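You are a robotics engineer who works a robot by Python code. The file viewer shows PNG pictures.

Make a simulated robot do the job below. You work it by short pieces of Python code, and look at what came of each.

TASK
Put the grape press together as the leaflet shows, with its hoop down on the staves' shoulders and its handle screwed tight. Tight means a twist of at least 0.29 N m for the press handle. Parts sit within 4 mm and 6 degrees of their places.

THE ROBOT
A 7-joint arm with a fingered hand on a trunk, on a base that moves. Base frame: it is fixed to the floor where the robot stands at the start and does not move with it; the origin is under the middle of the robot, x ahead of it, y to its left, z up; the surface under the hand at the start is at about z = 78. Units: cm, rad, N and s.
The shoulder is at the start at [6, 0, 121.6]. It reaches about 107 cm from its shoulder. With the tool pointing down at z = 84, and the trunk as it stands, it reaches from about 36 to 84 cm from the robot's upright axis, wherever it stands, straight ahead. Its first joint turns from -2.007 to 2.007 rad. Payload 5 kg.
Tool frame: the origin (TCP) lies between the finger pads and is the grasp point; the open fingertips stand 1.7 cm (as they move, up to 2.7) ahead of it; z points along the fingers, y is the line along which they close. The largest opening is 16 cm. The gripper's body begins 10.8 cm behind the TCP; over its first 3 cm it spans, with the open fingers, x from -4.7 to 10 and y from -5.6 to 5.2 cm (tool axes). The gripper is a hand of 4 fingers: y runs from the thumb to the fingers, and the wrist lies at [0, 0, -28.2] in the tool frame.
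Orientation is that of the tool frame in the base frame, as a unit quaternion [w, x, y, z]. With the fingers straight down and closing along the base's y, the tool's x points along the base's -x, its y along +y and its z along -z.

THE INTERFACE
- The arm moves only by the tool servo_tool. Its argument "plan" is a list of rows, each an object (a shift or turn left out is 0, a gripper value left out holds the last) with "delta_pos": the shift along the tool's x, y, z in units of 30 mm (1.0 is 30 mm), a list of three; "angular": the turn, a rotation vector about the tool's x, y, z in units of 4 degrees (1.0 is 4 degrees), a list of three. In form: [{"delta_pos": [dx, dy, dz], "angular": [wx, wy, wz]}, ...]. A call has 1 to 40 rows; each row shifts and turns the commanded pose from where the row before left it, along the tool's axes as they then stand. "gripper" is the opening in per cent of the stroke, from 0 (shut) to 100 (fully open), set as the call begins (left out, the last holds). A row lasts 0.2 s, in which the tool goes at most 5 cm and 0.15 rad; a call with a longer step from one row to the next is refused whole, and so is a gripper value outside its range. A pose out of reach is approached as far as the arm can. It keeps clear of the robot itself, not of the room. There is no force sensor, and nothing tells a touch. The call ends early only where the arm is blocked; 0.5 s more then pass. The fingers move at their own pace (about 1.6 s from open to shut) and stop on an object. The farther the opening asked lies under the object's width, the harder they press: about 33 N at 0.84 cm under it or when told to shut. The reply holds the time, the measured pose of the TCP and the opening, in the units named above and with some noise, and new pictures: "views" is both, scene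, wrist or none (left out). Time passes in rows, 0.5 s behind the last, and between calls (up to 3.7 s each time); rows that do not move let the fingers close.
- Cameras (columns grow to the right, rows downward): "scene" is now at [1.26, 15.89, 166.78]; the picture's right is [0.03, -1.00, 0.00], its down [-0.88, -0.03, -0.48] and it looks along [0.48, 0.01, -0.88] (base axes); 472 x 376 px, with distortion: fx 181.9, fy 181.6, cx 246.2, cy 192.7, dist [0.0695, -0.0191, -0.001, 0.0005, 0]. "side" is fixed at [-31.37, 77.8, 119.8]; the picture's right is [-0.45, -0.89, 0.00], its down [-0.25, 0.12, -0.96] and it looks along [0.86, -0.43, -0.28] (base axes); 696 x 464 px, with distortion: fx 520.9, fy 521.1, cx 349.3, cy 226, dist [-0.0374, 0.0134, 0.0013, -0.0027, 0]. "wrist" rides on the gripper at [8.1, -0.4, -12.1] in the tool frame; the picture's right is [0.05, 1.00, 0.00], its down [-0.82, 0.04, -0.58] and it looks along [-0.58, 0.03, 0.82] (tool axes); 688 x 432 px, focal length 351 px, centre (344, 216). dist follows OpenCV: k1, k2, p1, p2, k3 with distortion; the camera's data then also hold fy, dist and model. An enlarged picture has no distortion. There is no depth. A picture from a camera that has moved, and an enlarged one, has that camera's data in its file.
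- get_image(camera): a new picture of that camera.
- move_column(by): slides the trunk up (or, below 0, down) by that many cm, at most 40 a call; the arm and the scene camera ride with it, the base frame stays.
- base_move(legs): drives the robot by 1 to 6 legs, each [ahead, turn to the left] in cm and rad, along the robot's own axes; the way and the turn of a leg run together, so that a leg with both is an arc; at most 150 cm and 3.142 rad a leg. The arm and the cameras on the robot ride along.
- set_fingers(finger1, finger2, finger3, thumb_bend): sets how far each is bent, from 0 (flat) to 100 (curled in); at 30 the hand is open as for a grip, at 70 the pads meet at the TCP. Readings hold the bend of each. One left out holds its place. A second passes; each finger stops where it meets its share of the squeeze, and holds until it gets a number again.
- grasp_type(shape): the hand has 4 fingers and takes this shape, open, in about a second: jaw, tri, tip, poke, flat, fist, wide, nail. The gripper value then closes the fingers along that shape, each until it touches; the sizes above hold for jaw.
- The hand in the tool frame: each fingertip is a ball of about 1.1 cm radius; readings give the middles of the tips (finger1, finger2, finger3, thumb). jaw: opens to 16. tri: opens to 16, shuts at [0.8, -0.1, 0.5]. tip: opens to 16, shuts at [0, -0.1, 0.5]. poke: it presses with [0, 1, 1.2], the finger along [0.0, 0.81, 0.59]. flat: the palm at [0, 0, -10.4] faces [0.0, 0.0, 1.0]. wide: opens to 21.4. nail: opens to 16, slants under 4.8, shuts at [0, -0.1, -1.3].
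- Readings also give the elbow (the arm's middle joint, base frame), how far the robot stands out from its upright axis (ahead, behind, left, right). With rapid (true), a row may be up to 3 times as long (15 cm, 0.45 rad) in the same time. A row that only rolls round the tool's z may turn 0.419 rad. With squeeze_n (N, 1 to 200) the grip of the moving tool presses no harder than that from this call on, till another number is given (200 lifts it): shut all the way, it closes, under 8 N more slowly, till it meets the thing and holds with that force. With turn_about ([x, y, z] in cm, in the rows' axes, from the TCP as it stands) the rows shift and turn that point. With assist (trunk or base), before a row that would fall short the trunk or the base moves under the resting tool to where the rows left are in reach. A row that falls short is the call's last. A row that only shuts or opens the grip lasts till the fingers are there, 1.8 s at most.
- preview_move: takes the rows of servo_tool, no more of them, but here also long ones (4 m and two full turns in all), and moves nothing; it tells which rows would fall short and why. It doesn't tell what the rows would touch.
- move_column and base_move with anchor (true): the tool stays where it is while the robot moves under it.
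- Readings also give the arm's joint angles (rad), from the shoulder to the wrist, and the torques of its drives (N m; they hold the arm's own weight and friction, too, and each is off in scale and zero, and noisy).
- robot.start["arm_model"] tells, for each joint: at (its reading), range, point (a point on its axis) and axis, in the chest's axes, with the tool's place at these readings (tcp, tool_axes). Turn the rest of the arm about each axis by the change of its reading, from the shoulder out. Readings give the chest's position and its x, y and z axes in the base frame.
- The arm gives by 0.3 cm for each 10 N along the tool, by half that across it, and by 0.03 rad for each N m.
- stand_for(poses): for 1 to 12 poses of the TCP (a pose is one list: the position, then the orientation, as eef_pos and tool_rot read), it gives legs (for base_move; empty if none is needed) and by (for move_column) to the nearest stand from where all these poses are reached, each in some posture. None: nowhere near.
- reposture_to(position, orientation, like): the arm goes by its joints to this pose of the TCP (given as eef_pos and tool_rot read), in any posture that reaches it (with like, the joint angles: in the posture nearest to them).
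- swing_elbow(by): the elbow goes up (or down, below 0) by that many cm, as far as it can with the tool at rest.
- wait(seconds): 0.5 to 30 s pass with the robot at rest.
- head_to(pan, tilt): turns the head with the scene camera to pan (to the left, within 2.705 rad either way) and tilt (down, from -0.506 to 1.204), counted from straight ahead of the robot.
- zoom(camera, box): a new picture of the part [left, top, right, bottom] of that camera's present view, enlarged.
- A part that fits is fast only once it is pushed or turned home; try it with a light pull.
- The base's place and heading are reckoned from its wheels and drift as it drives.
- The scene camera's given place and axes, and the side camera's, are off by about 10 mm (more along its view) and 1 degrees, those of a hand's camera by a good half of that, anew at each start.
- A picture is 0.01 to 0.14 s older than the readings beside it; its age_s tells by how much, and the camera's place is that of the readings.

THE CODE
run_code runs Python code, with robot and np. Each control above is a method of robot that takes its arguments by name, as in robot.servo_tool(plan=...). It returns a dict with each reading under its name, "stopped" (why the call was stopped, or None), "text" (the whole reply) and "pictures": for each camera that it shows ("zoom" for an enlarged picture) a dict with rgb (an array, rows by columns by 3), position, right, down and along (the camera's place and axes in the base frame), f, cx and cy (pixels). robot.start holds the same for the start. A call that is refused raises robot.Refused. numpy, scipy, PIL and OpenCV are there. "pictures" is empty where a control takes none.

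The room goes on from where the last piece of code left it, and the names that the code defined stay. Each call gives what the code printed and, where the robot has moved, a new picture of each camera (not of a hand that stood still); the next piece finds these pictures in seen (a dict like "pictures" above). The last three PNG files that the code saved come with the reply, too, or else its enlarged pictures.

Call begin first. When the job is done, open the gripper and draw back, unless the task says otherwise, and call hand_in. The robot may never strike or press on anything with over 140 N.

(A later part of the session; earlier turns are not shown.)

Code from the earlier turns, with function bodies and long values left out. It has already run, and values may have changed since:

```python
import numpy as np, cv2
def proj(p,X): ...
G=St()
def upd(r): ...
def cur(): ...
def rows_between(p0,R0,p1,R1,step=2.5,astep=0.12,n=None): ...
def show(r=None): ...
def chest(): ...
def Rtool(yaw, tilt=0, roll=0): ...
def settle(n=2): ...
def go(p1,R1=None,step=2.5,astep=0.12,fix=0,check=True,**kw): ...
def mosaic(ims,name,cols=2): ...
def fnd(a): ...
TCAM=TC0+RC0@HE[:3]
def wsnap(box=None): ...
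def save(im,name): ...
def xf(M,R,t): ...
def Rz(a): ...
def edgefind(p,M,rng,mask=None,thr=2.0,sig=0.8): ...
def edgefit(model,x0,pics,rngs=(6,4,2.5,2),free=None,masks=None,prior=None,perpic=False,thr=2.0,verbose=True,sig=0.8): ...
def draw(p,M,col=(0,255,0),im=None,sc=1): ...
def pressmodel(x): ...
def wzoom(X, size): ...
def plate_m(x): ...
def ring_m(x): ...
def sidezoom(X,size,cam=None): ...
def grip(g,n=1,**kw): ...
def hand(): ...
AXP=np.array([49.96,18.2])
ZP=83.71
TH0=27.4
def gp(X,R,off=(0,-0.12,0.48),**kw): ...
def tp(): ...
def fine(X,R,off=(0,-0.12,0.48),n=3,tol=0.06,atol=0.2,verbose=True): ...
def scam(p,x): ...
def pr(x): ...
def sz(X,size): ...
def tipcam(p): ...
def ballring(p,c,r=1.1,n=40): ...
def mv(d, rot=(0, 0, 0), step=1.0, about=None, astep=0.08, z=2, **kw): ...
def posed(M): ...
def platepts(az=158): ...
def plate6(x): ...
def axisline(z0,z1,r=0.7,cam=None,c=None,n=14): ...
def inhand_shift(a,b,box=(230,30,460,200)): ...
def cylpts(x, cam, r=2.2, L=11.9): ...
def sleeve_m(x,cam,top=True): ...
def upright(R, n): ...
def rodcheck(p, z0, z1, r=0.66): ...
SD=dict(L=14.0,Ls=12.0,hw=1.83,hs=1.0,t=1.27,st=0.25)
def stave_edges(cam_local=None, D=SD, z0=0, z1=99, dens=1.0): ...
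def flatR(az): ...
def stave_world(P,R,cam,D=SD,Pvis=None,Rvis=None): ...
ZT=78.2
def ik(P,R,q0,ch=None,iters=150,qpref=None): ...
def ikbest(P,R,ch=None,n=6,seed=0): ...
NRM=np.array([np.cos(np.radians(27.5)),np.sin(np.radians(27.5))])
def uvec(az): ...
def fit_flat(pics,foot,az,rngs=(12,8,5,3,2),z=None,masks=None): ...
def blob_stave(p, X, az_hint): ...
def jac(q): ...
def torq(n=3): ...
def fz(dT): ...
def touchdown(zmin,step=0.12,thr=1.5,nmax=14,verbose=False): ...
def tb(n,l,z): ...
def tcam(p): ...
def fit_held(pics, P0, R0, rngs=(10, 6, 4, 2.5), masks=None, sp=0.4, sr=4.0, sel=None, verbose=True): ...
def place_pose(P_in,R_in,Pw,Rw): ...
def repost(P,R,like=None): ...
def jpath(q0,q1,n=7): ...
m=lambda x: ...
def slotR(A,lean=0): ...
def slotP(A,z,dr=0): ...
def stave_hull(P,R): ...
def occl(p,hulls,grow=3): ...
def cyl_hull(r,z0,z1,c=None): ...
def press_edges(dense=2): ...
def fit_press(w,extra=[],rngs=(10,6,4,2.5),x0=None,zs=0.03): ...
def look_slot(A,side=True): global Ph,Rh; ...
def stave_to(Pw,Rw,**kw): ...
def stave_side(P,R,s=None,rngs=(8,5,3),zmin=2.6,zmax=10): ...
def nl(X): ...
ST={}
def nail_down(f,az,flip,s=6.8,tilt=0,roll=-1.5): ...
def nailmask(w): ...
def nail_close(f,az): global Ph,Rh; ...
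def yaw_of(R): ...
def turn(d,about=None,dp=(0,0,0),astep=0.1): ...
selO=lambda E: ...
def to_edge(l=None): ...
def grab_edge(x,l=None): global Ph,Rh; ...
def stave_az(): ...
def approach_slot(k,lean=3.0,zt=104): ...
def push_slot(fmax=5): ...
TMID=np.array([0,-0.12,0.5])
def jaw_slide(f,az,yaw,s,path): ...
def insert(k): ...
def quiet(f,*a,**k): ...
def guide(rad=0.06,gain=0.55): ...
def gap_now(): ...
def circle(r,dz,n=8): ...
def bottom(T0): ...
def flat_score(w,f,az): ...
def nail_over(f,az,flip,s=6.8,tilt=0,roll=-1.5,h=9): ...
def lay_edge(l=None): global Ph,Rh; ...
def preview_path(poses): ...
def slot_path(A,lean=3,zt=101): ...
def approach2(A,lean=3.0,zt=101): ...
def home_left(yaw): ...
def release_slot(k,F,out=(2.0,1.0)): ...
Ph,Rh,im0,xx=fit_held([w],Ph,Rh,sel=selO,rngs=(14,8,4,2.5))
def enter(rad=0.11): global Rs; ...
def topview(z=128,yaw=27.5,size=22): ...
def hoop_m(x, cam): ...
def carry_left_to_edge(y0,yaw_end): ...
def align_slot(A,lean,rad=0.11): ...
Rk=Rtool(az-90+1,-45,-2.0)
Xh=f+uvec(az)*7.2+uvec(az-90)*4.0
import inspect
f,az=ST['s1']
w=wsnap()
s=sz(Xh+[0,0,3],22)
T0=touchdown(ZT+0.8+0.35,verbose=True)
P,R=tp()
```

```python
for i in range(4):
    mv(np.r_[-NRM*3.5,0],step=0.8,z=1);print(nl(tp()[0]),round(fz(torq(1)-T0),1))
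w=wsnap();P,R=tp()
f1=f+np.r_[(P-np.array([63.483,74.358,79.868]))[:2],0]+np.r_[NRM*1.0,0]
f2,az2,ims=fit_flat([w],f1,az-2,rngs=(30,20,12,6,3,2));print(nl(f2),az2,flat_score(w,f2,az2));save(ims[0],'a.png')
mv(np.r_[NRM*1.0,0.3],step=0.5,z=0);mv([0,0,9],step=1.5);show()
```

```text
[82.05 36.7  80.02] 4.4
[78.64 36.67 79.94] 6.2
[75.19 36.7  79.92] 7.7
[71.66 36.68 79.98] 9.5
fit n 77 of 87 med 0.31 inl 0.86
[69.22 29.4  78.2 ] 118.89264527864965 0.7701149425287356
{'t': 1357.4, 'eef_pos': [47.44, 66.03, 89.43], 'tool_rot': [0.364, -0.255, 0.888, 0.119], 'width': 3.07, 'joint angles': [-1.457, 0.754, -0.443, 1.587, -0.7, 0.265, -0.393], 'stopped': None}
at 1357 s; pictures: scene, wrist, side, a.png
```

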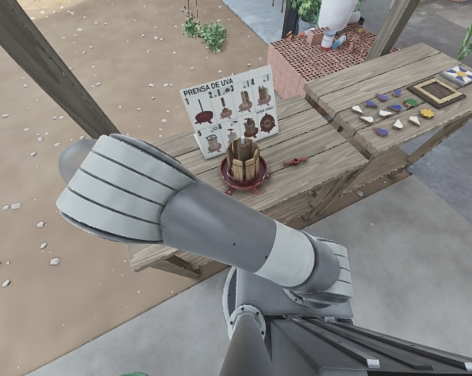

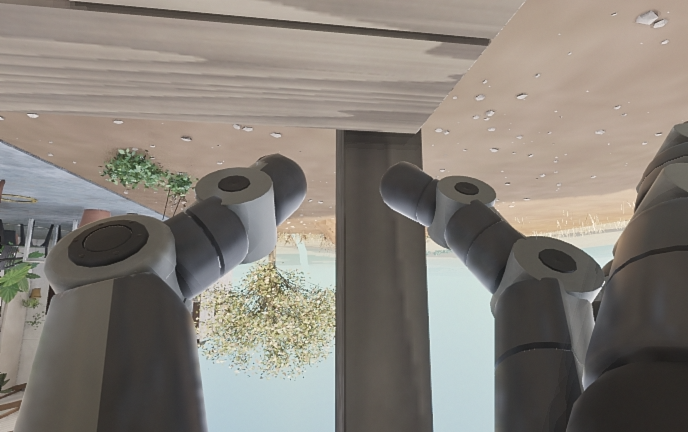

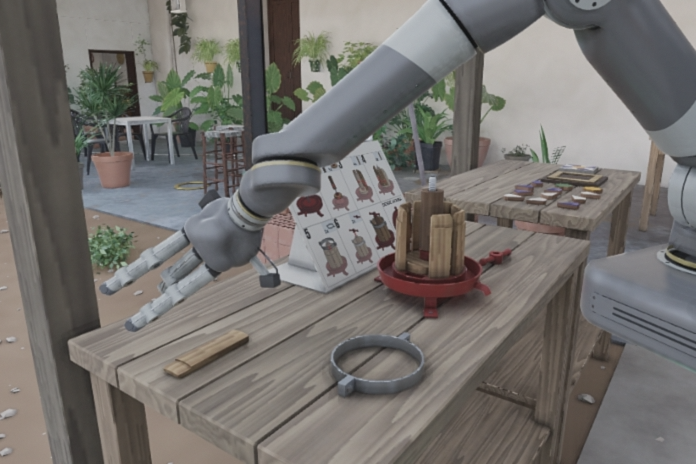

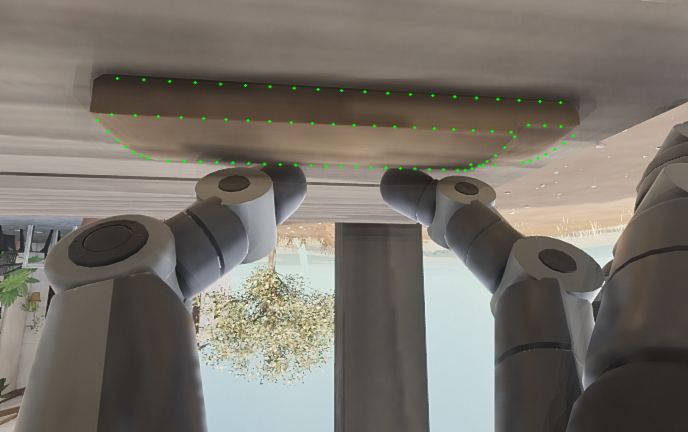

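```python
ST['s1']=(f2,az2);f,az=ST['s1']
upd(robot.move_column(by=16));show();print(chest()[0])
Xc=f+uvec(az)*6.8;Rn=Rtool(az-180,0,-1.5);Pn=np.r_[Xc[:2],ZT+16]
for z in (ZT+16,ZT+9,ZT):
    q,e,mg=ik(np.r_[Xc[:2],z+1.3],Rn,np.r_[-0.95,0.7,0,1.2,0,1.2,0.3],chest()[0]);print(z,q,e,mg)
P,R=cur();pv=robot.preview_move(plan=rows_between(P,R,Pn,Rn,2.5,0.1));print(pv['text'][:600])
```

```text
{'t': 1359.9, 'eef_pos': [47.52, 66.06, 105.35], 'tool_rot': [0.364, -0.255, 0.888, 0.119], 'width': 3.07, 'joint angles': [-1.463, 0.756, -0.45, 1.587, -0.675, 0.262, -0.412], 'stopped': None}
[ -0.     0.17 121.31]
94.2 [-1.057  1.098 -0.056  0.877 -0.342  1.352  0.13 ] 4.077558735361579e-05 0.8423199526962194
87.2 [-1.058  1.197 -0.061  0.869 -0.294  1.241  0.165] 3.2404208884313414e-05 0.8337887026517786
78.2 [-1.061  1.363 -0.073  0.776 -0.244  1.151  0.191] 3.936134070598201e-05 0.7414758121344058
every row is in reach
fingertips at the last pose, as now bent (base frame): [[53.7, 72.3, 95.8], [46.8, 65.2, 93.8], [56.9, 67.3, 96.1], [42.1, 62.6, 93.8]]
at 1360 s; pictures: scene, wrist, side
```

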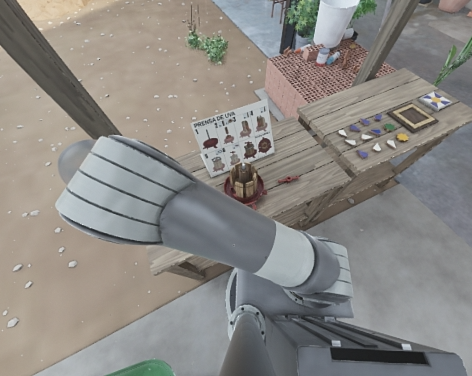

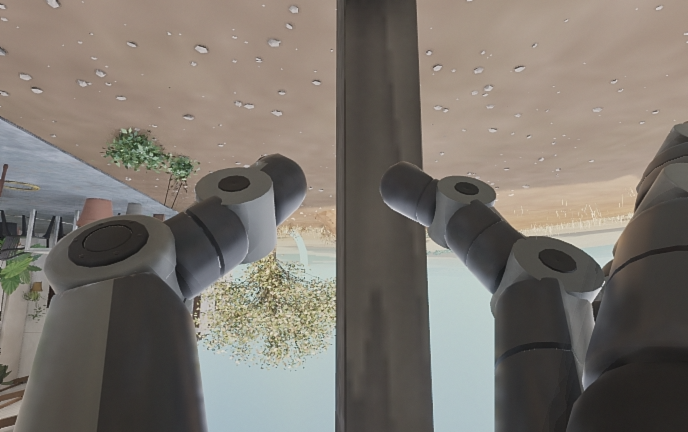

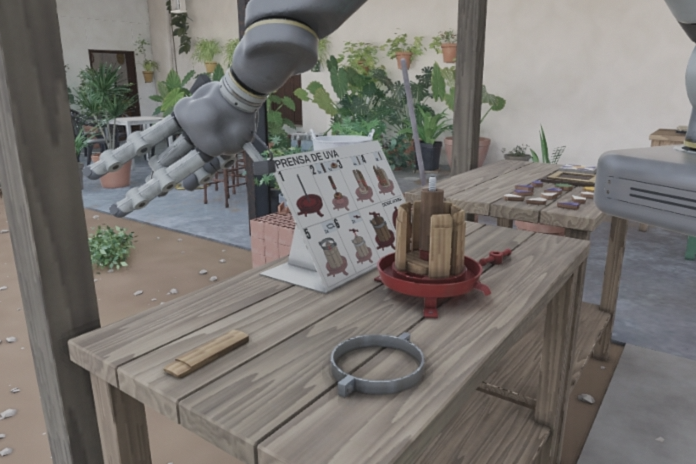

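```python
go(Pn,Rn,step=2.5,astep=0.1);show()
f,az,ims=nail_over(f,az,False);save(ims[0],'a.png');show()
```

```text
{'t': 1364.1, 'eef_pos': [44.52, 63.82, 94.14], 'tool_rot': [0.009, 0.51, 0.86, 0.01], 'width': 3.07, 'joint angles': [-1.143, 1.131, -0.257, 0.871, -0.145, 1.349, 0.056], 'stopped': None}
fit n 58 of 73 med 0.18 inl 1.0
stave [47.709 57.957 78.2  ] 118.37427883163878 change [-0.11  -0.082  0.   ] -0.5183664470108766 score 1.0
{'t': 1369.5, 'eef_pos': [44.81, 64.31, 85.96], 'tool_rot': [0.007, 0.51, 0.86, 0.012], 'width': 4.8, 'joint angles': [-1.124, 1.267, -0.229, 0.817, -0.108, 1.239, 0.098], 'stopped': None}
at 1370 s; pictures: scene, wrist, side, a.png
```

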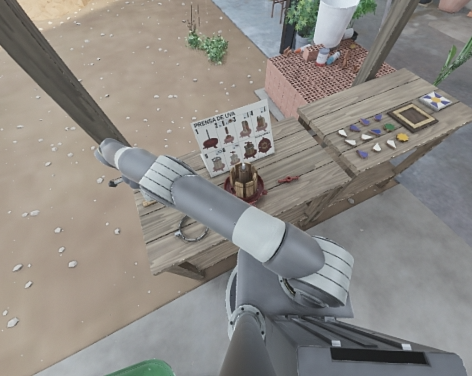

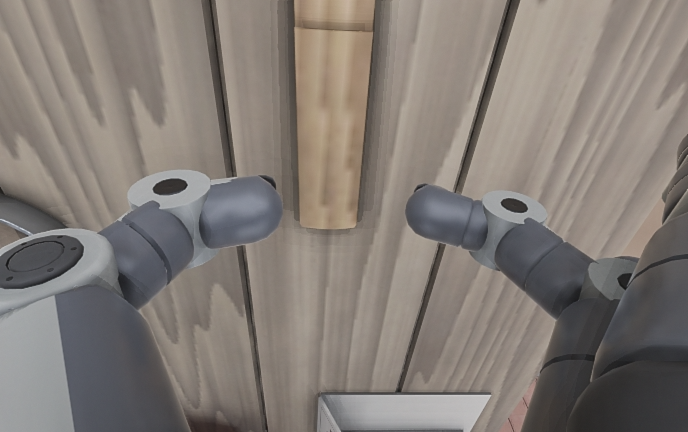

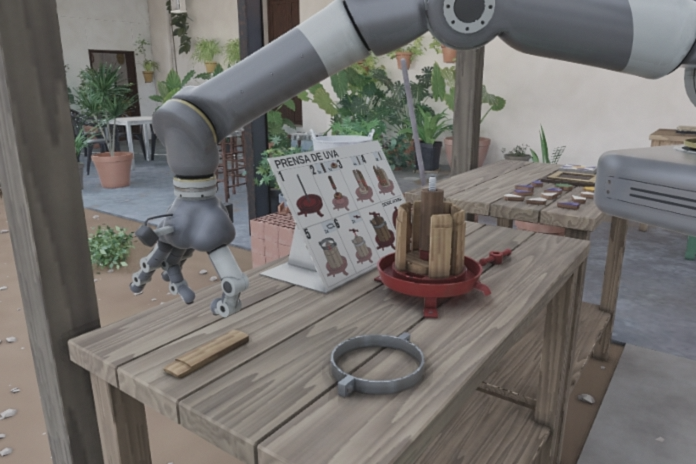

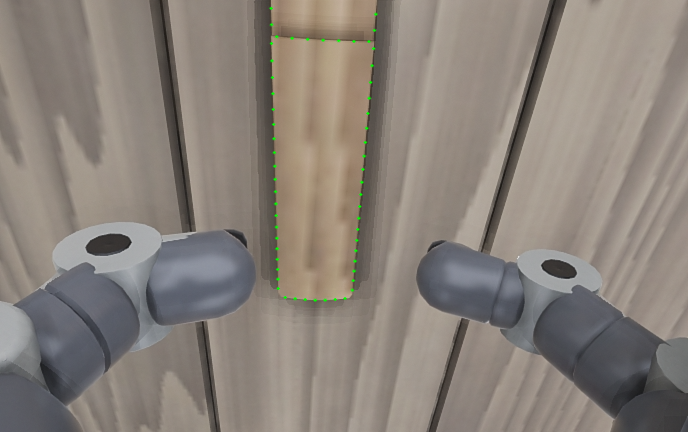

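```python
f,az,T0=nail_down(f,az,False);ims=nail_close(f,az);save(ims[0],'a.png');show()
```

```text
fit n 59 of 67 med 0.25 inl 0.98
touch: steps 6 F 3.3 tcp [44.564 64.098 77.813]
tip middle height 0.85 off centre [ 0.849 -0.032  0.108]
widths 3.33 3.22 3.22
fingers w 13.1 bend [13.0, 68.0, 12.0, 51.0] [[2.99, 11.22, -0.6], [0.05, 2.51, -1.18], [-3.04, 11.39, -0.64], [0.01, -2.95, -1.42]]
fit n 58 of 73 med 0.23 inl 0.98
in hand [-6.854 -0.221 -0.259] [ 0.051 -0.002  0.076 -0.557 -0.125  0.163] [array([0.975, 2.666, 6.922]), array([ 1.131, -2.797,  6.841])]
{'t': 1385.5, 'eef_pos': [44.56, 64.02, 79.7], 'tool_rot': [0.005, 0.513, 0.859, 0.011], 'width': 13.1, 'joint angles': [-1.112, 1.375, -0.209, 0.763, -0.087, 1.169, 0.134], 'stopped': None}
at 1386 s; pictures: scene, wrist, side, a.png
```

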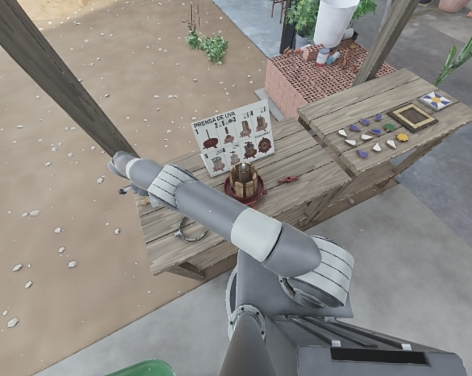

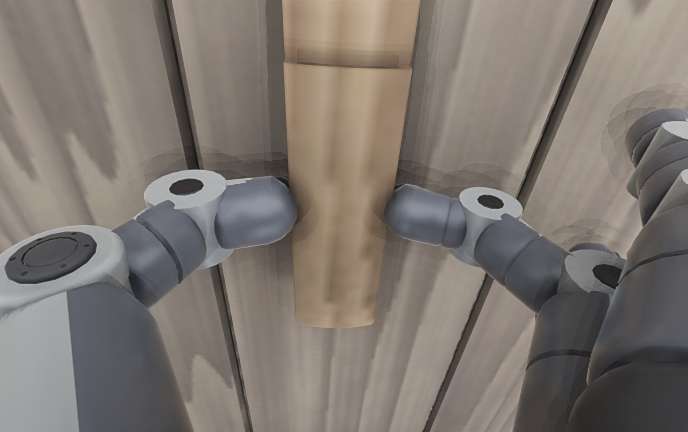

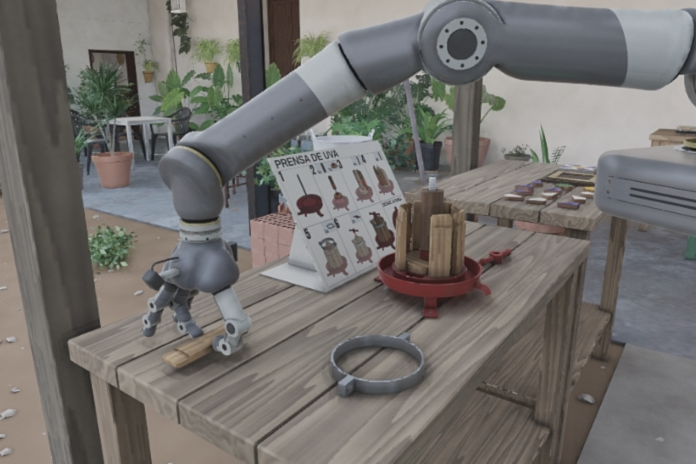

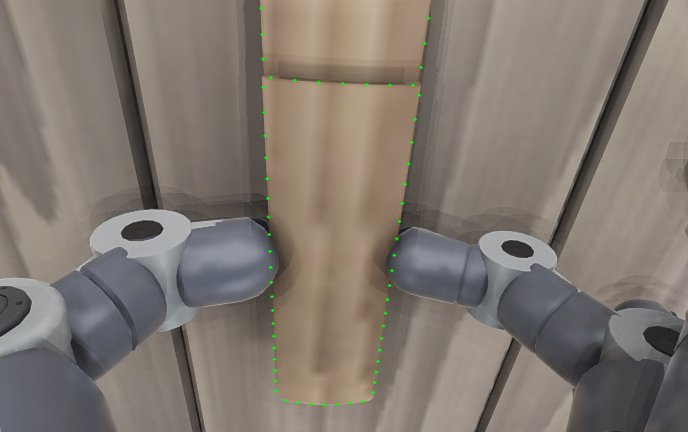

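```python
mv([0,0,6],step=1.2,z=0);carry_left_to_edge(az-180,27.5);show();hand()
w=wsnap([200,0,500,350]);Ph,Rh,ims,x=fit_held([w],Ph,Rh,masks=[nailmask(w)],sr=1.0,rngs=(6,4,2.5));print(x)
if np.linalg.norm(x[:3])<0.4 and np.linalg.norm(x[3:])<4: print(nl(lay_edge()))
```

```text
{'t': 1400.2, 'eef_pos': [59.66, -19.6, 90.03], 'tool_rot': [-0.001, -0.237, 0.971, 0.01], 'width': 13.33, 'joint angles': [0.257, 0.782, -0.136, 1.691, -0.033, 0.808, -2.751], 'stopped': None}
fingers w 13.33 bend [11.0, 68.0, 10.0, 51.0] [[2.96, 11.57, -0.75], [0.05, 2.51, -1.18], [-3.02, 11.63, -0.76], [0.01, -2.95, -1.42]]
fit n 59 of 73 med 0.21 inl 0.98
[ 0.006  0.036 -0.032 -0.823  0.302 -0.215]
fit n 59 of 73 med 0.21 inl 0.95
change [-0.02   0.008  0.038 -0.226 -0.28  -0.108] [11.0, 68.0, 10.0, 51.0]
idle tips [0.483 0.485] extra roll -3.3
down: F 4.0 middle [ 35.41 -44.09  78.2 ]
[ 42.26 -44.1   78.19]
at 1416 s; pictures: scene, wrist, side, 2402_zoom.png, 2405_zoom.png
```

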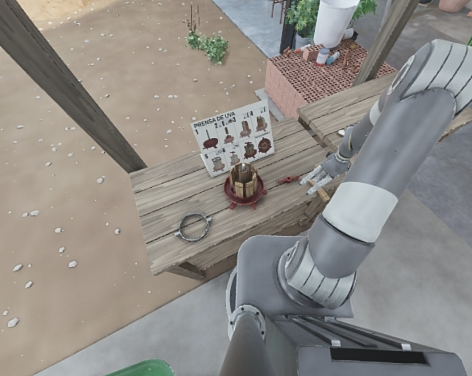

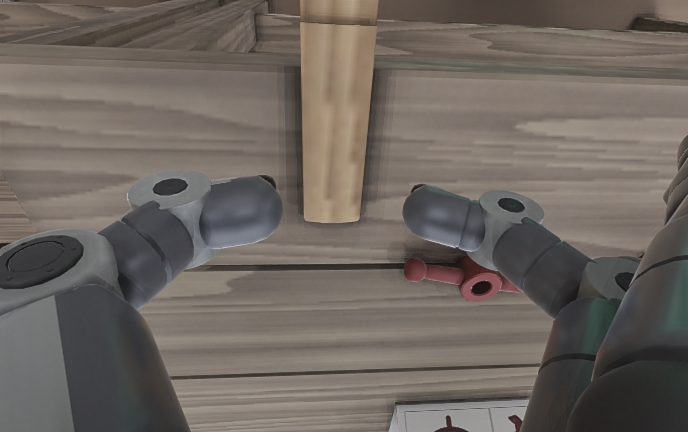

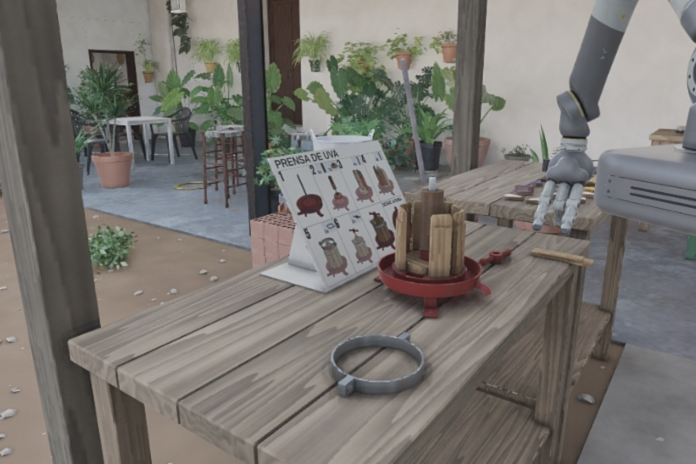

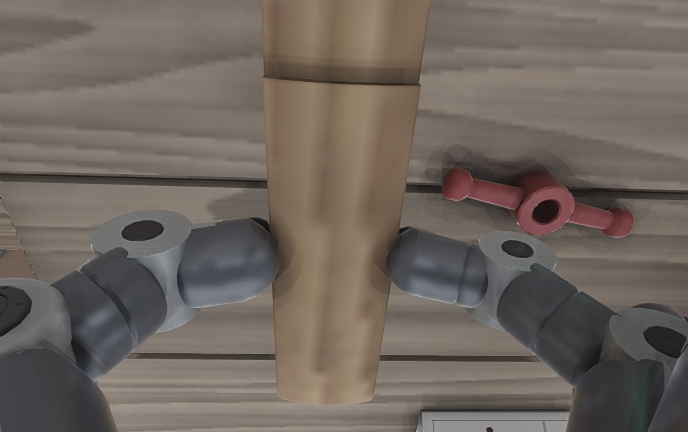

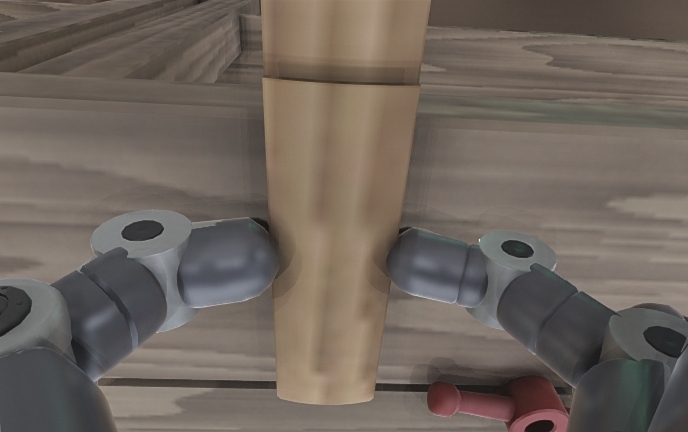

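```python
x=to_edge();ims=grab_edge(x);save(ims[0],'a.png')
```

```text
fit n 67 of 73 med 0.24 inl 0.99
at edge [ 42.05 -44.14  78.03] 207.1838347124238
pinch in stave frame [ 0.851 -0.068 11.391]
pinch in stave frame [ 0.746  0.013 11.138]
fit n 55 of 50 med 0.19 inl 0.93
lifted [ 1.811 -0.121 11.44 ] [ 0.021  0.061 -0.054  0.374 -1.821 -0.488] 3.31
fit n 56 of 50 med 0.04 inl 1.0
upright [ 2.059 -0.175 11.408] [-0.005 -0.013  0.011  0.295  1.259  0.512] [array([ 0.719, -2.636, 11.002]), array([ 0.759,  2.866, 11.142])]
{'t': 1441.4, 'eef_pos': [59.38, -16.56, 102.45], 'tool_rot': [0.027, 0.967, 0.233, -0.103], 'width': 3.27, 'joint angles': [-0.234, 0.745, -0.674, 1.569, -0.056, 1.326, 0.232], 'stopped': None}
at 1441 s; pictures: scene, wrist, side, a.png
```

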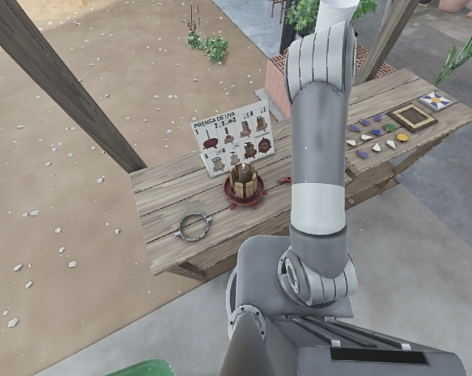

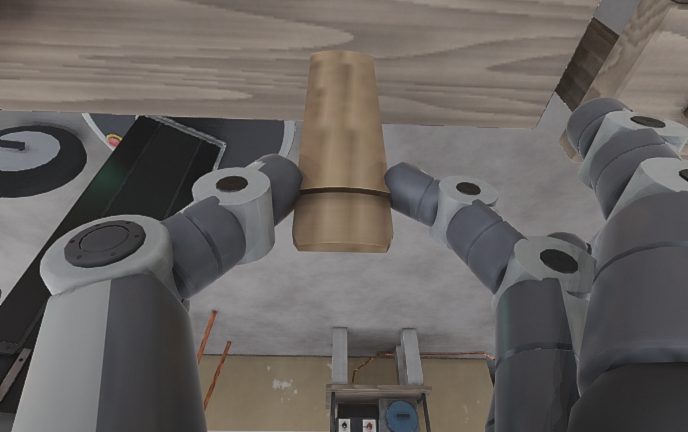

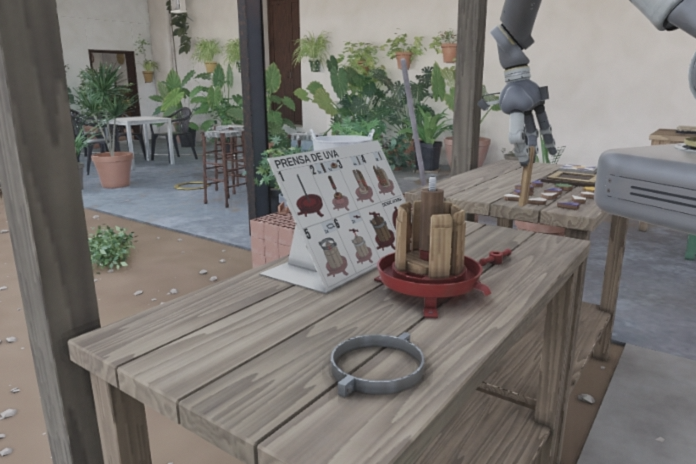

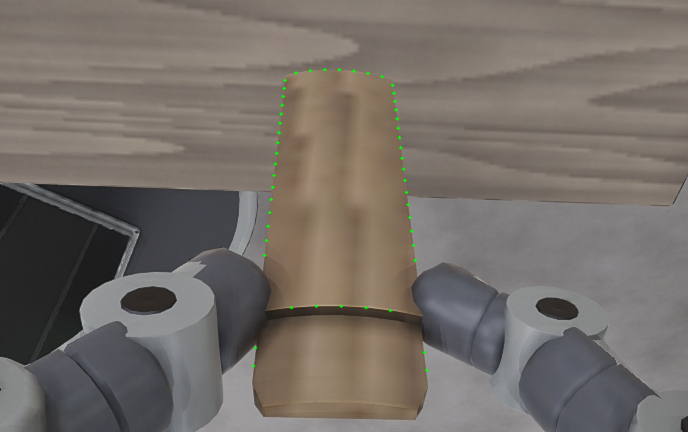

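```python
ims=approach2(117.4,3.7,104);mosaic(ims,'a.png')
```

```text
{'t': 1449.0, 'eef_pos': [44.91, 27.87, 115.62], 'tool_rot': [0.139, 0.513, 0.843, -0.079], 'width': 3.32, 'joint angles': [-1.086, 0.264, -0.33, 1.833, -0.634, 1.363, 0.01], 'stopped': None}
{'t': 1454.3, 'eef_pos': [46.89, 24.43, 96.45], 'tool_rot': [0.136, 0.511, 0.845, -0.077], 'width': 3.32, 'joint angles': [-0.967, 0.545, -0.291, 2.004, -0.461, 0.805, 0.22], 'stopped': None}
fit n 56 of 50 med 0.12 inl 0.98
fit n 52 of 480 med 0.47 inl 0.79
press offset [ 0.016 -0.095 -0.18  -0.344] | foot - slot (radial, across, up) [ 0.137 -0.051  1.473] angles [0.418 3.555 0.717] | change in hand [ 0.045  0.033 -0.091  0.32   0.067 -0.309]
fit n 56 of 50 med 0.17 inl 1.0
fit n 49 of 480 med 0.29 inl 0.96
press offset [-0.048  0.065  0.001 -1.233] | foot - slot (radial, across, up) [ 0.003 -0.009  0.637] angles [-0.002  3.684  0.55 ] | change in hand [-0.006  0.001  0.013  0.044  0.087  0.13 ]
at 1456 s; pictures: scene, wrist, side, a.png
```

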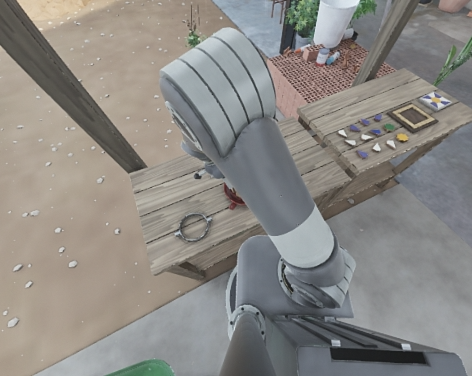

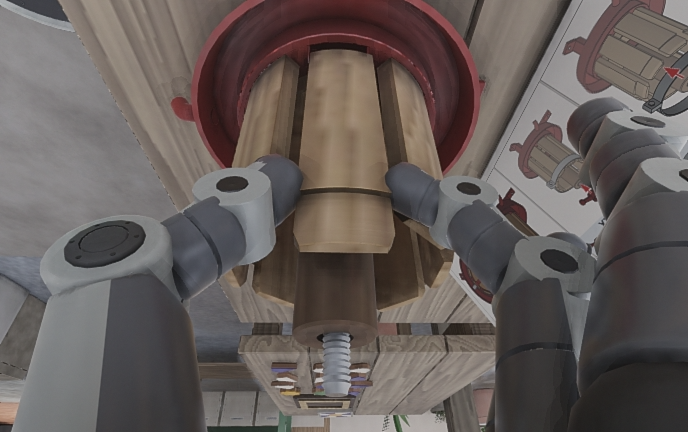

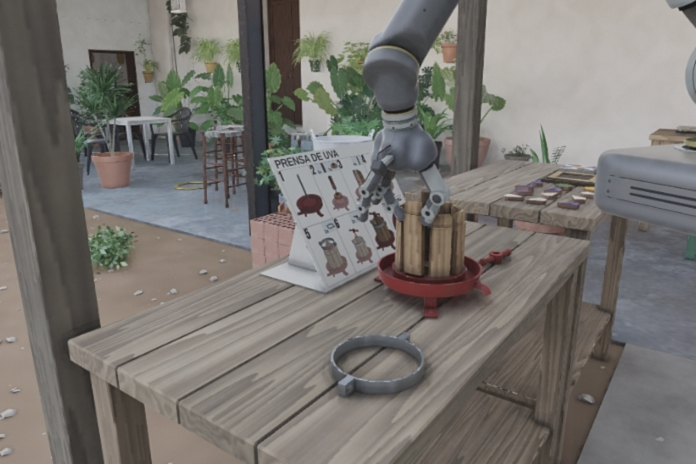

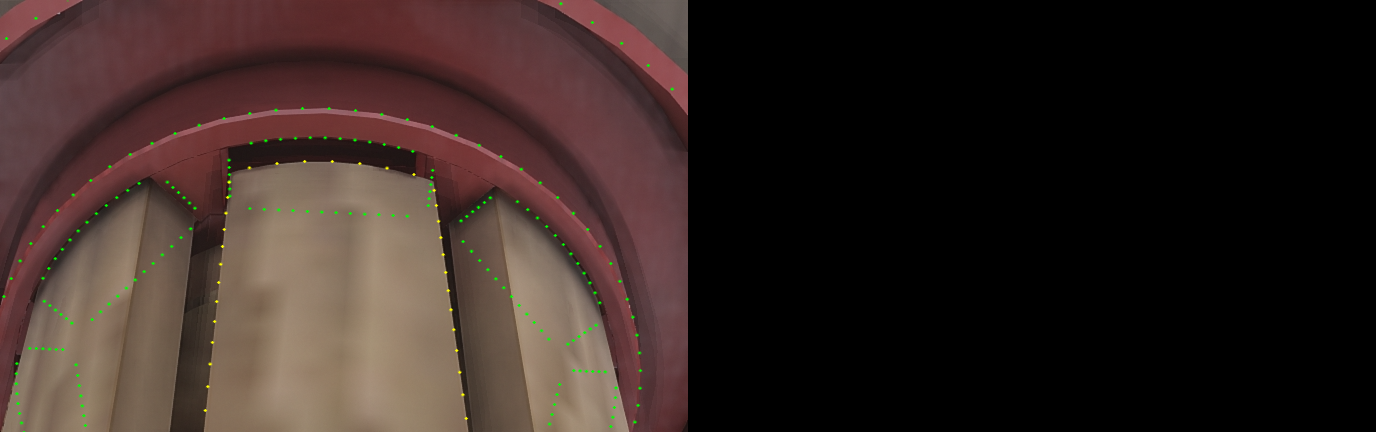

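```python
d,F=enter();print(d,F);save(wsnap([170,0,520,250]),'a.png');save(sz([*AXP,91],19),'b.png')
```

```text
foot [ 0.004 -0.006  0.641]
foot [ 0.057 -0.055  0.415]
[(0.39, 0.7), (0.29, 0.6), (0.23, 0.4), (0.05, 0.4), (-0.1, 0.3), (-0.17, -0.2), (-0.35, -0.6), (-0.53, -0.2)]
[(-0.78, -1.4), (-0.98, -0.5), (-1.29, 0.2), (-1.44, 1.8), (-1.59, 3.8), (-1.73, 6.2), (-1.78, 10.2)]
-1.7764184079478904 10.213432372905798
at 1485 s; pictures: scene, wrist, side, a.png, b.png
```

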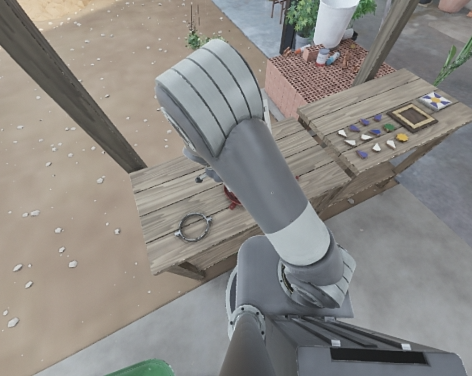

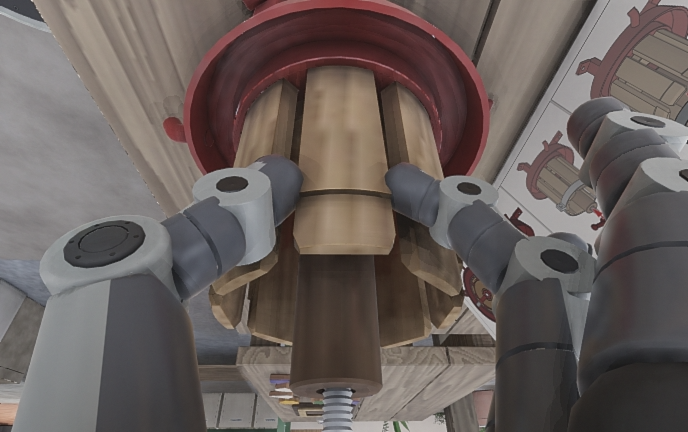

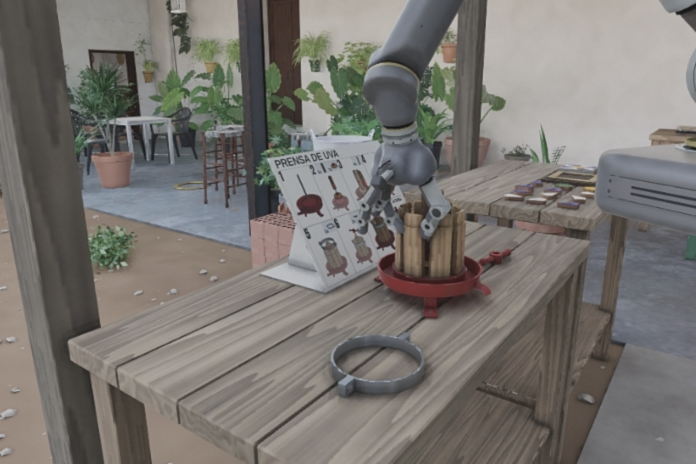

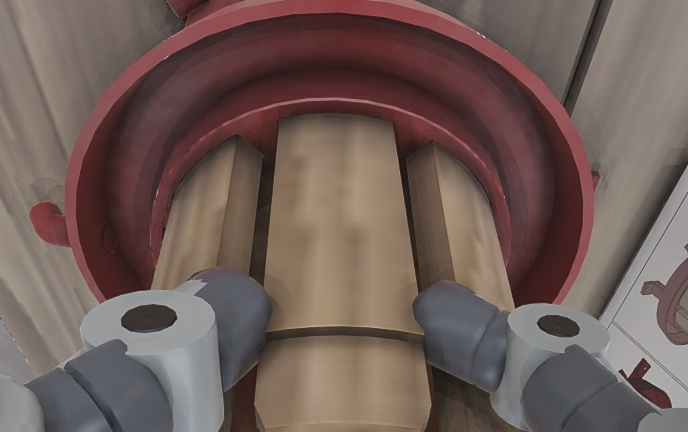

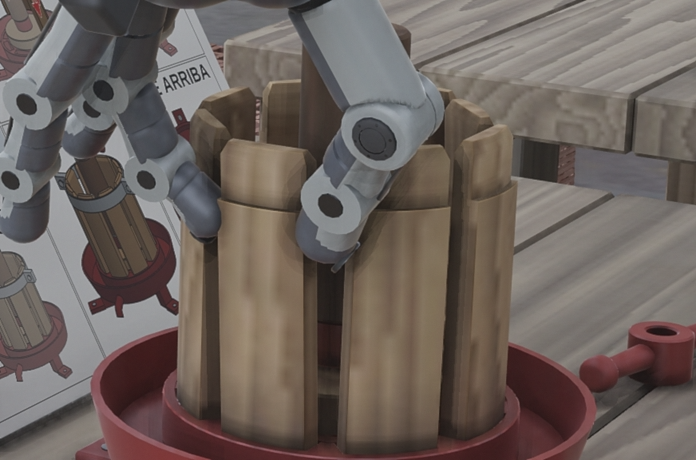

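```python
ims=release_slot(2,F);mosaic(ims,'a.png');show()
```

```text
tip w 4.28 bend [24.0, 60.0, 17.0, 59.0] [[2.94, 9.74, 0.29], [0.08, 3.06, 0.56], [-3.0, 10.63, 0.01], [0.04, -3.4, 0.3]]
{'t': 1490.5, 'eef_pos': [45.22, 27.44, 108.31], 'tool_rot': [0.139, 0.519, 0.84, -0.076], 'width': 4.27, 'joint angles': [-1.061, 0.349, -0.321, 1.922, -0.555, 1.147, 0.122], 'stopped': None}
at 1490 s; pictures: scene, wrist, side, a.png
```

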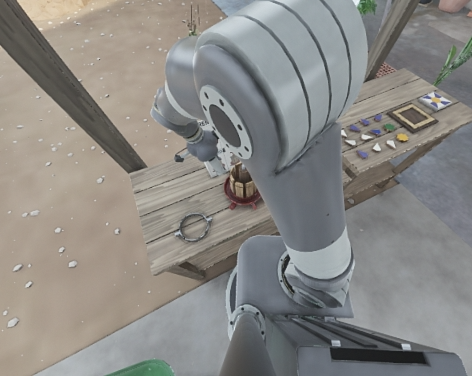

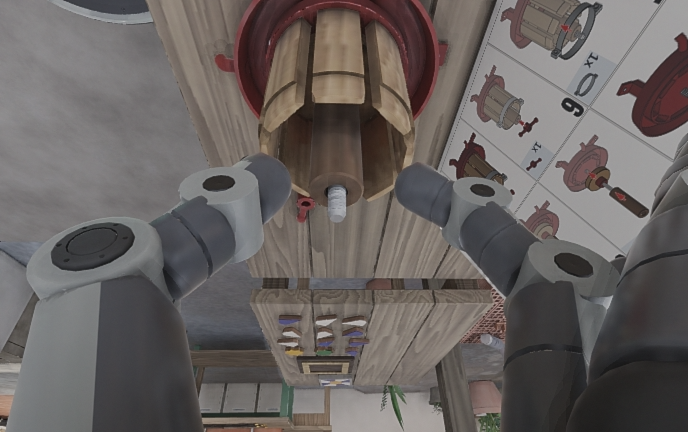

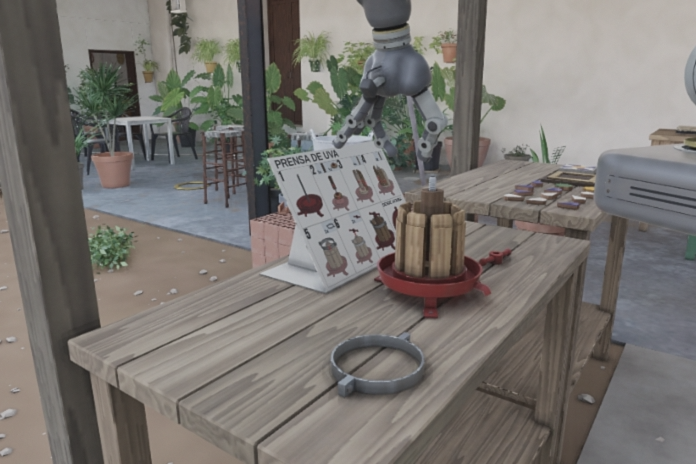

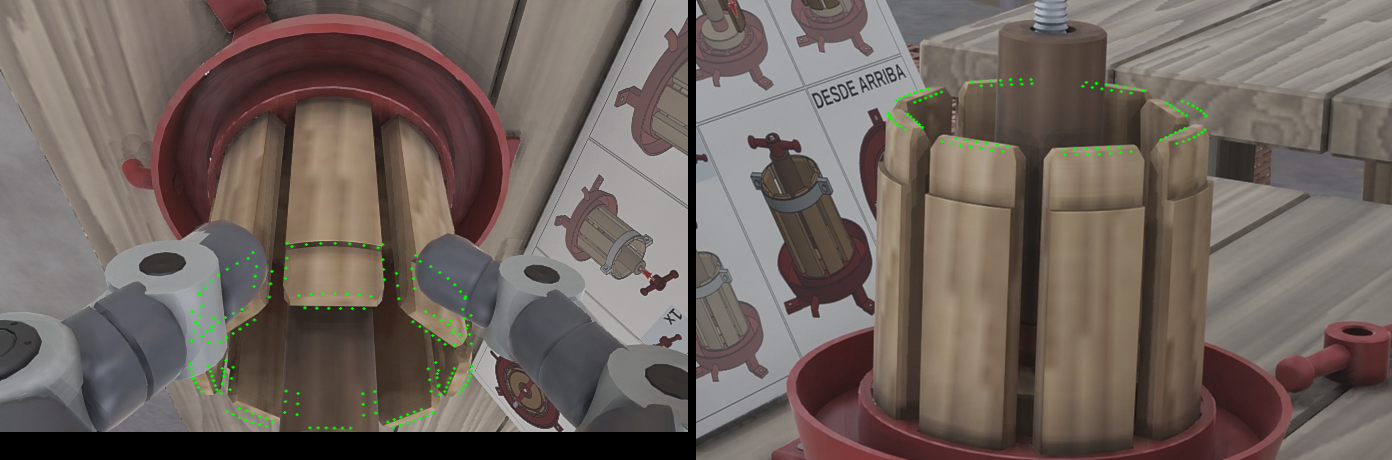

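```python
mv([0,0,7],step=2);upd(robot.grasp_type(shape='jaw'));grip(100)
w=topview(128,-62.5,20);im=None
for k,(P,R) in G.stand.items():
    E=stave_world(P,R,w);im=draw(w,E[E[:,2]>95.3],im=im)
mosaic([w['rgb'],im],'a.png');show()
```

```text
{'t': 1495.4, 'eef_pos': [51.07, 16.98, 114.1], 'tool_rot': [-0.177, 0.507, 0.837, 0.107], 'width': 15.93, 'joint angles': [-0.476, 0.326, -0.407, 1.826, 0.115, 1.473, -1.066], 'stopped': None}
at 1495 s; pictures: scene, wrist, side, a.png
```

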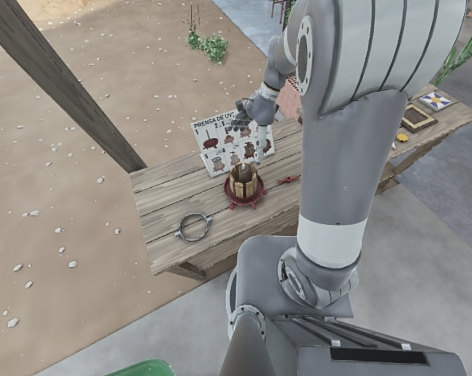

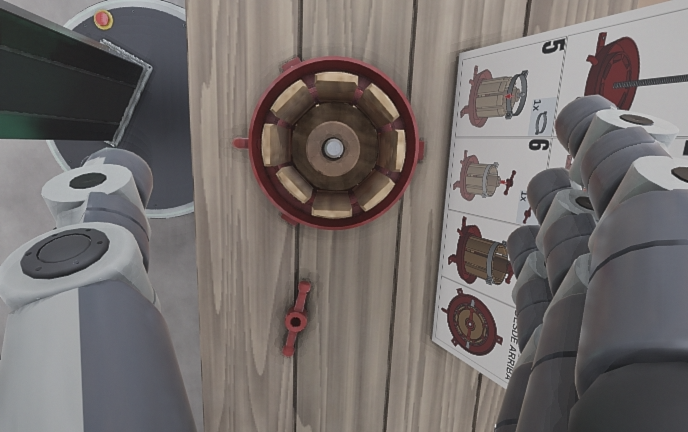

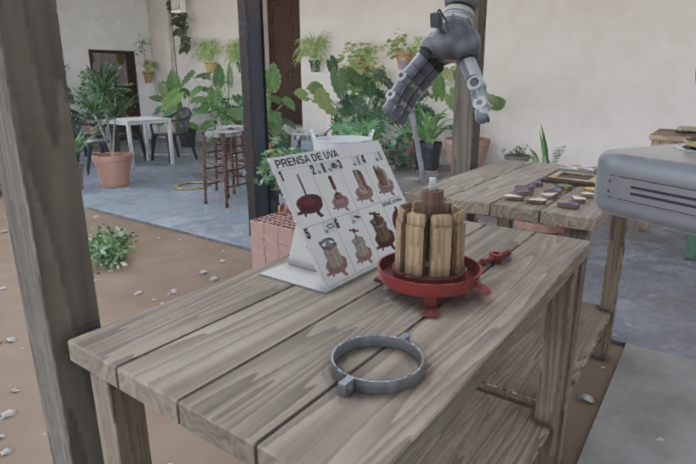

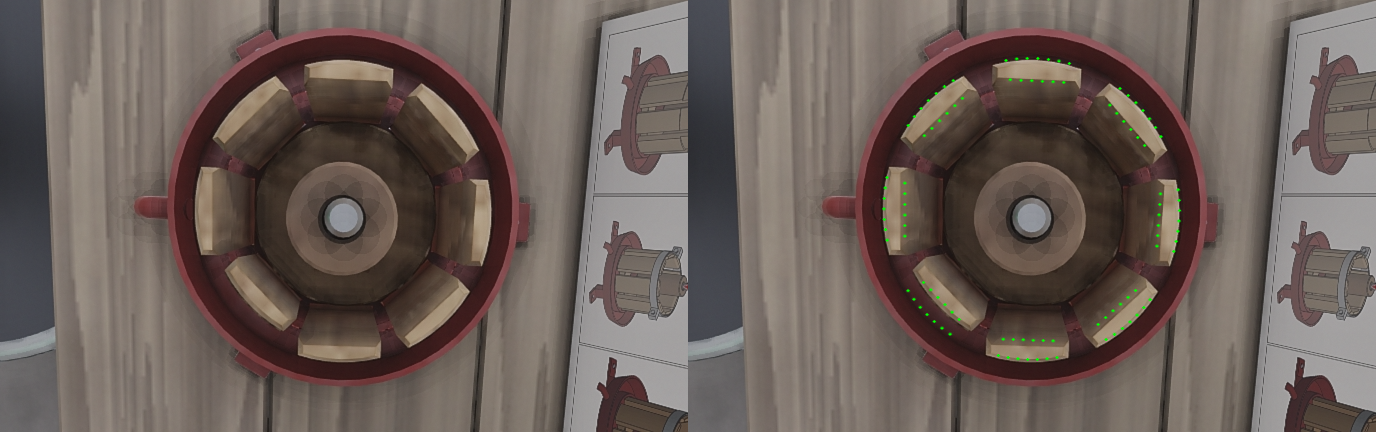

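```python
print(SD)
def tops(w,z=95.9):
    # unwrap the top view: per stave, brightness profile along the radius at height z
    out={}
    g=w['rgb'].astype(np.float32)
    for k in range(8):
        A=TH0+45*k;rr=np.arange(3.5,8.2,0.02);prof=[]
        for t in np.linspace(-0.5,0.5,7):
            X=np.array([np.r_[AXP,z]+uvec(A)*r+uvec(A+90)*t for r in rr]);u=proj(w,X).astype(np.float32)
            prof.append(cv2.remap(g,u[None,:,0],u[None,:,1],cv2.INTER_LINEAR)[0,:,1])
        p=np.mean(prof,0);d=np.gradient(cv2.GaussianBlur(p[None],(0,0),2)[0]);out[k]=(round(rr[d.argmax()],2),round(rr[d.argmin()],2))
    return out
print(tops(w))
for k in(5,):
    A=TH0+45*k
    for yaw in (A+180-360,A-360):
        Rp=Rtool(yaw,0);q,e,mg=ik(np.r_[AXP,97]+uvec(A)*3.5,Rp,G.last['joint angles'],chest()[0]);print(yaw,q,e,mg)
```

```text
{'L': 14.08, 'Ls': 11.86, 'hw': 1.885, 'hs': 1.03, 't': 1.3, 'st': 0.25}
{0: (np.float64(5.72), np.float64(6.46)), 1: (np.float64(5.66), np.float64(6.42)), 2: (np.float64(5.64), np.float64(6.4)), 3: (np.float64(7.36), np.float64(6.44)), 4: (np.float64(7.4), np.float64(6.5)), 5: (np.float64(5.02), np.float64(5.8)), 6: (np.float64(7.42), np.float64(6.58)), 7: (np.float64(5.82), np.float64(6.56))}
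72.39999999999998 [-0.204  0.43   0.148  2.106 -0.292  0.712 -2.591] 0.0004654229467844874 0.4107851532021889
-107.6 [-0.805  0.485 -0.544  2.106  0.211  0.759  0.093] 7.544563267049917e-05 0.45981137632070057
at 1495 s; pictures: none, as the robot has not moved
```

```python
A=252.4;Rp=Rtool(72.4,-10,0)
go([50,16,114],Rtool(5,0),astep=0.1);upd(robot.grasp_type(shape='tip'));grip(3,squeeze_n=5)
gp(np.r_[AXP,108]+uvec(A)*4.5,Rp,off=TMID,astep=0.1);gp(np.r_[AXP,100]+uvec(A)*4.6,Rp,off=TMID,step=1.5);settle();show();hand()
w=wsnap([150,0,540,300]);E=stave_world(slotP(A,ZP-1.9),slotR(A),w);mosaic([w['rgb'],draw(w,E)],'a.png')
save(sz([*AXP,96],16),'b.png')
```

```text
{'t': 1507.9, 'eef_pos': [48.51, 13.93, 100.59], 'tool_rot': [0.069, -0.589, 0.804, 0.05], 'width': 0.43, 'joint angles': [-0.147, 0.302, 0.084, 2.196, 0.058, 0.66, -2.967], 'stopped': None}
tip w 0.43 bend [5.0, 69.0, 5.0, 69.0] [[2.98, 11.92, -0.99], [0.03, 1.22, 0.69], [-2.98, 11.92, -1.01], [-0.05, -1.56, 0.38]]
at 1508 s; pictures: scene, wrist, side, a.png, b.png
```

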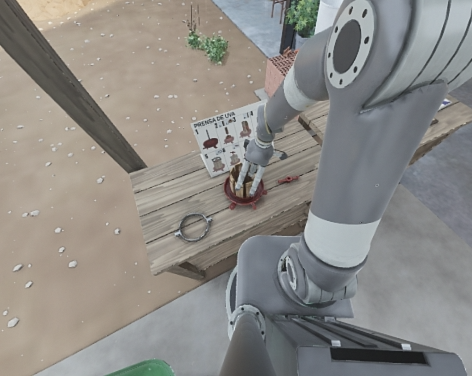

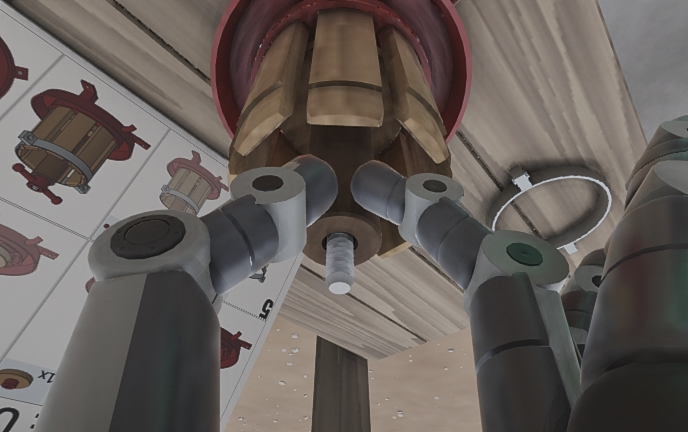

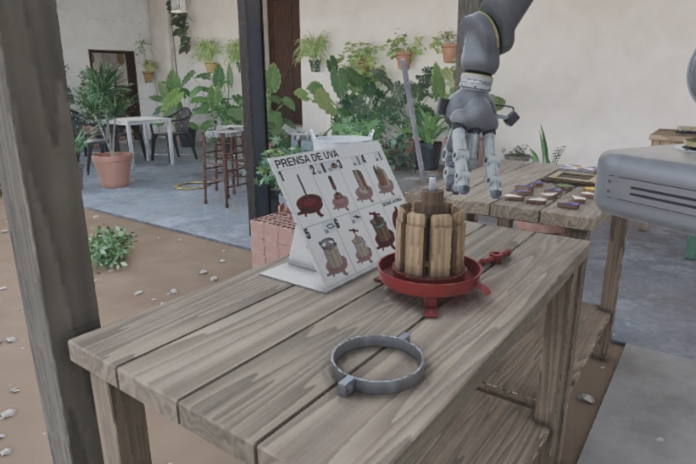

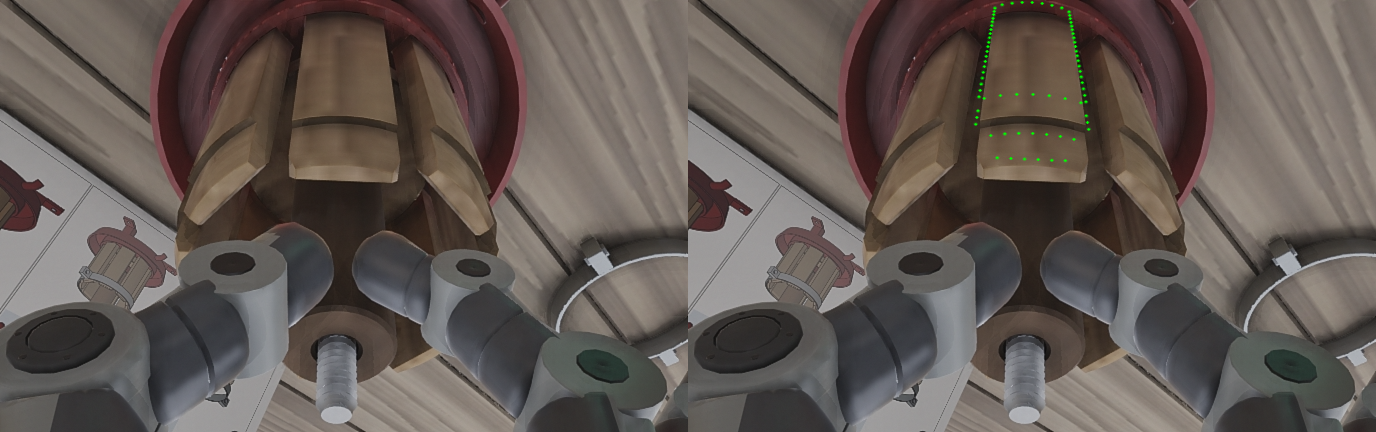

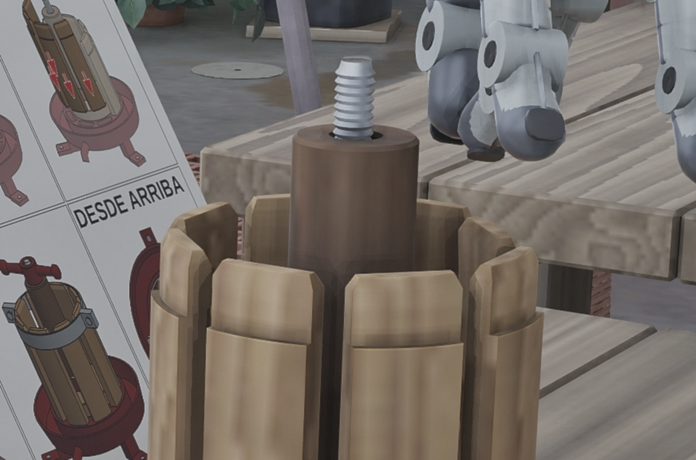

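```python
def lean_of(A,w,l0=0):
    P0=slotP(A,ZP-1.9);R0=slotR(A,l0);E=stave_edges(R0.T@(w['position']-P0));E=E[E[:,2]>11.0]
    best=[]
    def m(x): return xf(E,slotR(A,x[0]),P0+uvec(A+90)*x[1])
    for l in (l0-1.5,l0,l0+1.5):
        x=edgefit(m,[l,0],[w],rngs=(8,5,3),verbose=False);e=edgefind(w,m(x),2,None,3);best.append((e[2].sum(),x))
    x=max(best,key=lambda b:b[0])[1];return x,draw(w,m(x))
gp(np.r_[AXP,97.6]+uvec(A)*3.6,Rp,off=TMID,step=0.8);fine(np.r_[AXP,97.2]+uvec(A)*3.6,Rp,off=TMID,n=1)
T0=torq(3);mv([0,0,-0.95],step=0.3);print('F',fz(torq(2)-T0))
def tipr():
    P,R=tp();return [np.round(slotR(A).T@(P+R@np.array(G.last['fingertips'][k])-np.r_[AXP,0]),2) for k in (1,3)]
w=wsnap([220,0,470,230]);x,im=lean_of(A,w,-3);print(tipr(),x);ims=[im]
for i in range(3):
    mv(uvec(A)*0.2,step=0.1);w=wsnap([220,0,470,230]);x,im=lean_of(A,w,x[0]);print(tipr(),x)
ims.append(im);mosaic(ims,'a.png');save(sz([*AXP,96],16),'b.png')
```

```text
fine 1 [-0.086 -0.001 -0.052] [-0.189  0.416 -0.026]
F -0.3644152164862976
[array([ 3.62, -1.33, 96.2 ]), array([ 3.6 ,  1.45, 96.54])] [-2.974 -0.104]
[array([ 3.76, -1.39, 96.2 ]), array([ 3.74,  1.39, 96.53])] [-3.353 -0.15 ]
[array([ 3.97, -1.35, 96.2 ]), array([ 3.95,  1.42, 96.53])] [-3.046 -0.026]
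[array([ 4.17, -1.3 , 96.21]), array([ 4.15,  1.48, 96.54])] [-2.705 -0.058]
at 1515 s; pictures: scene, wrist, side, a.png, b.png
```

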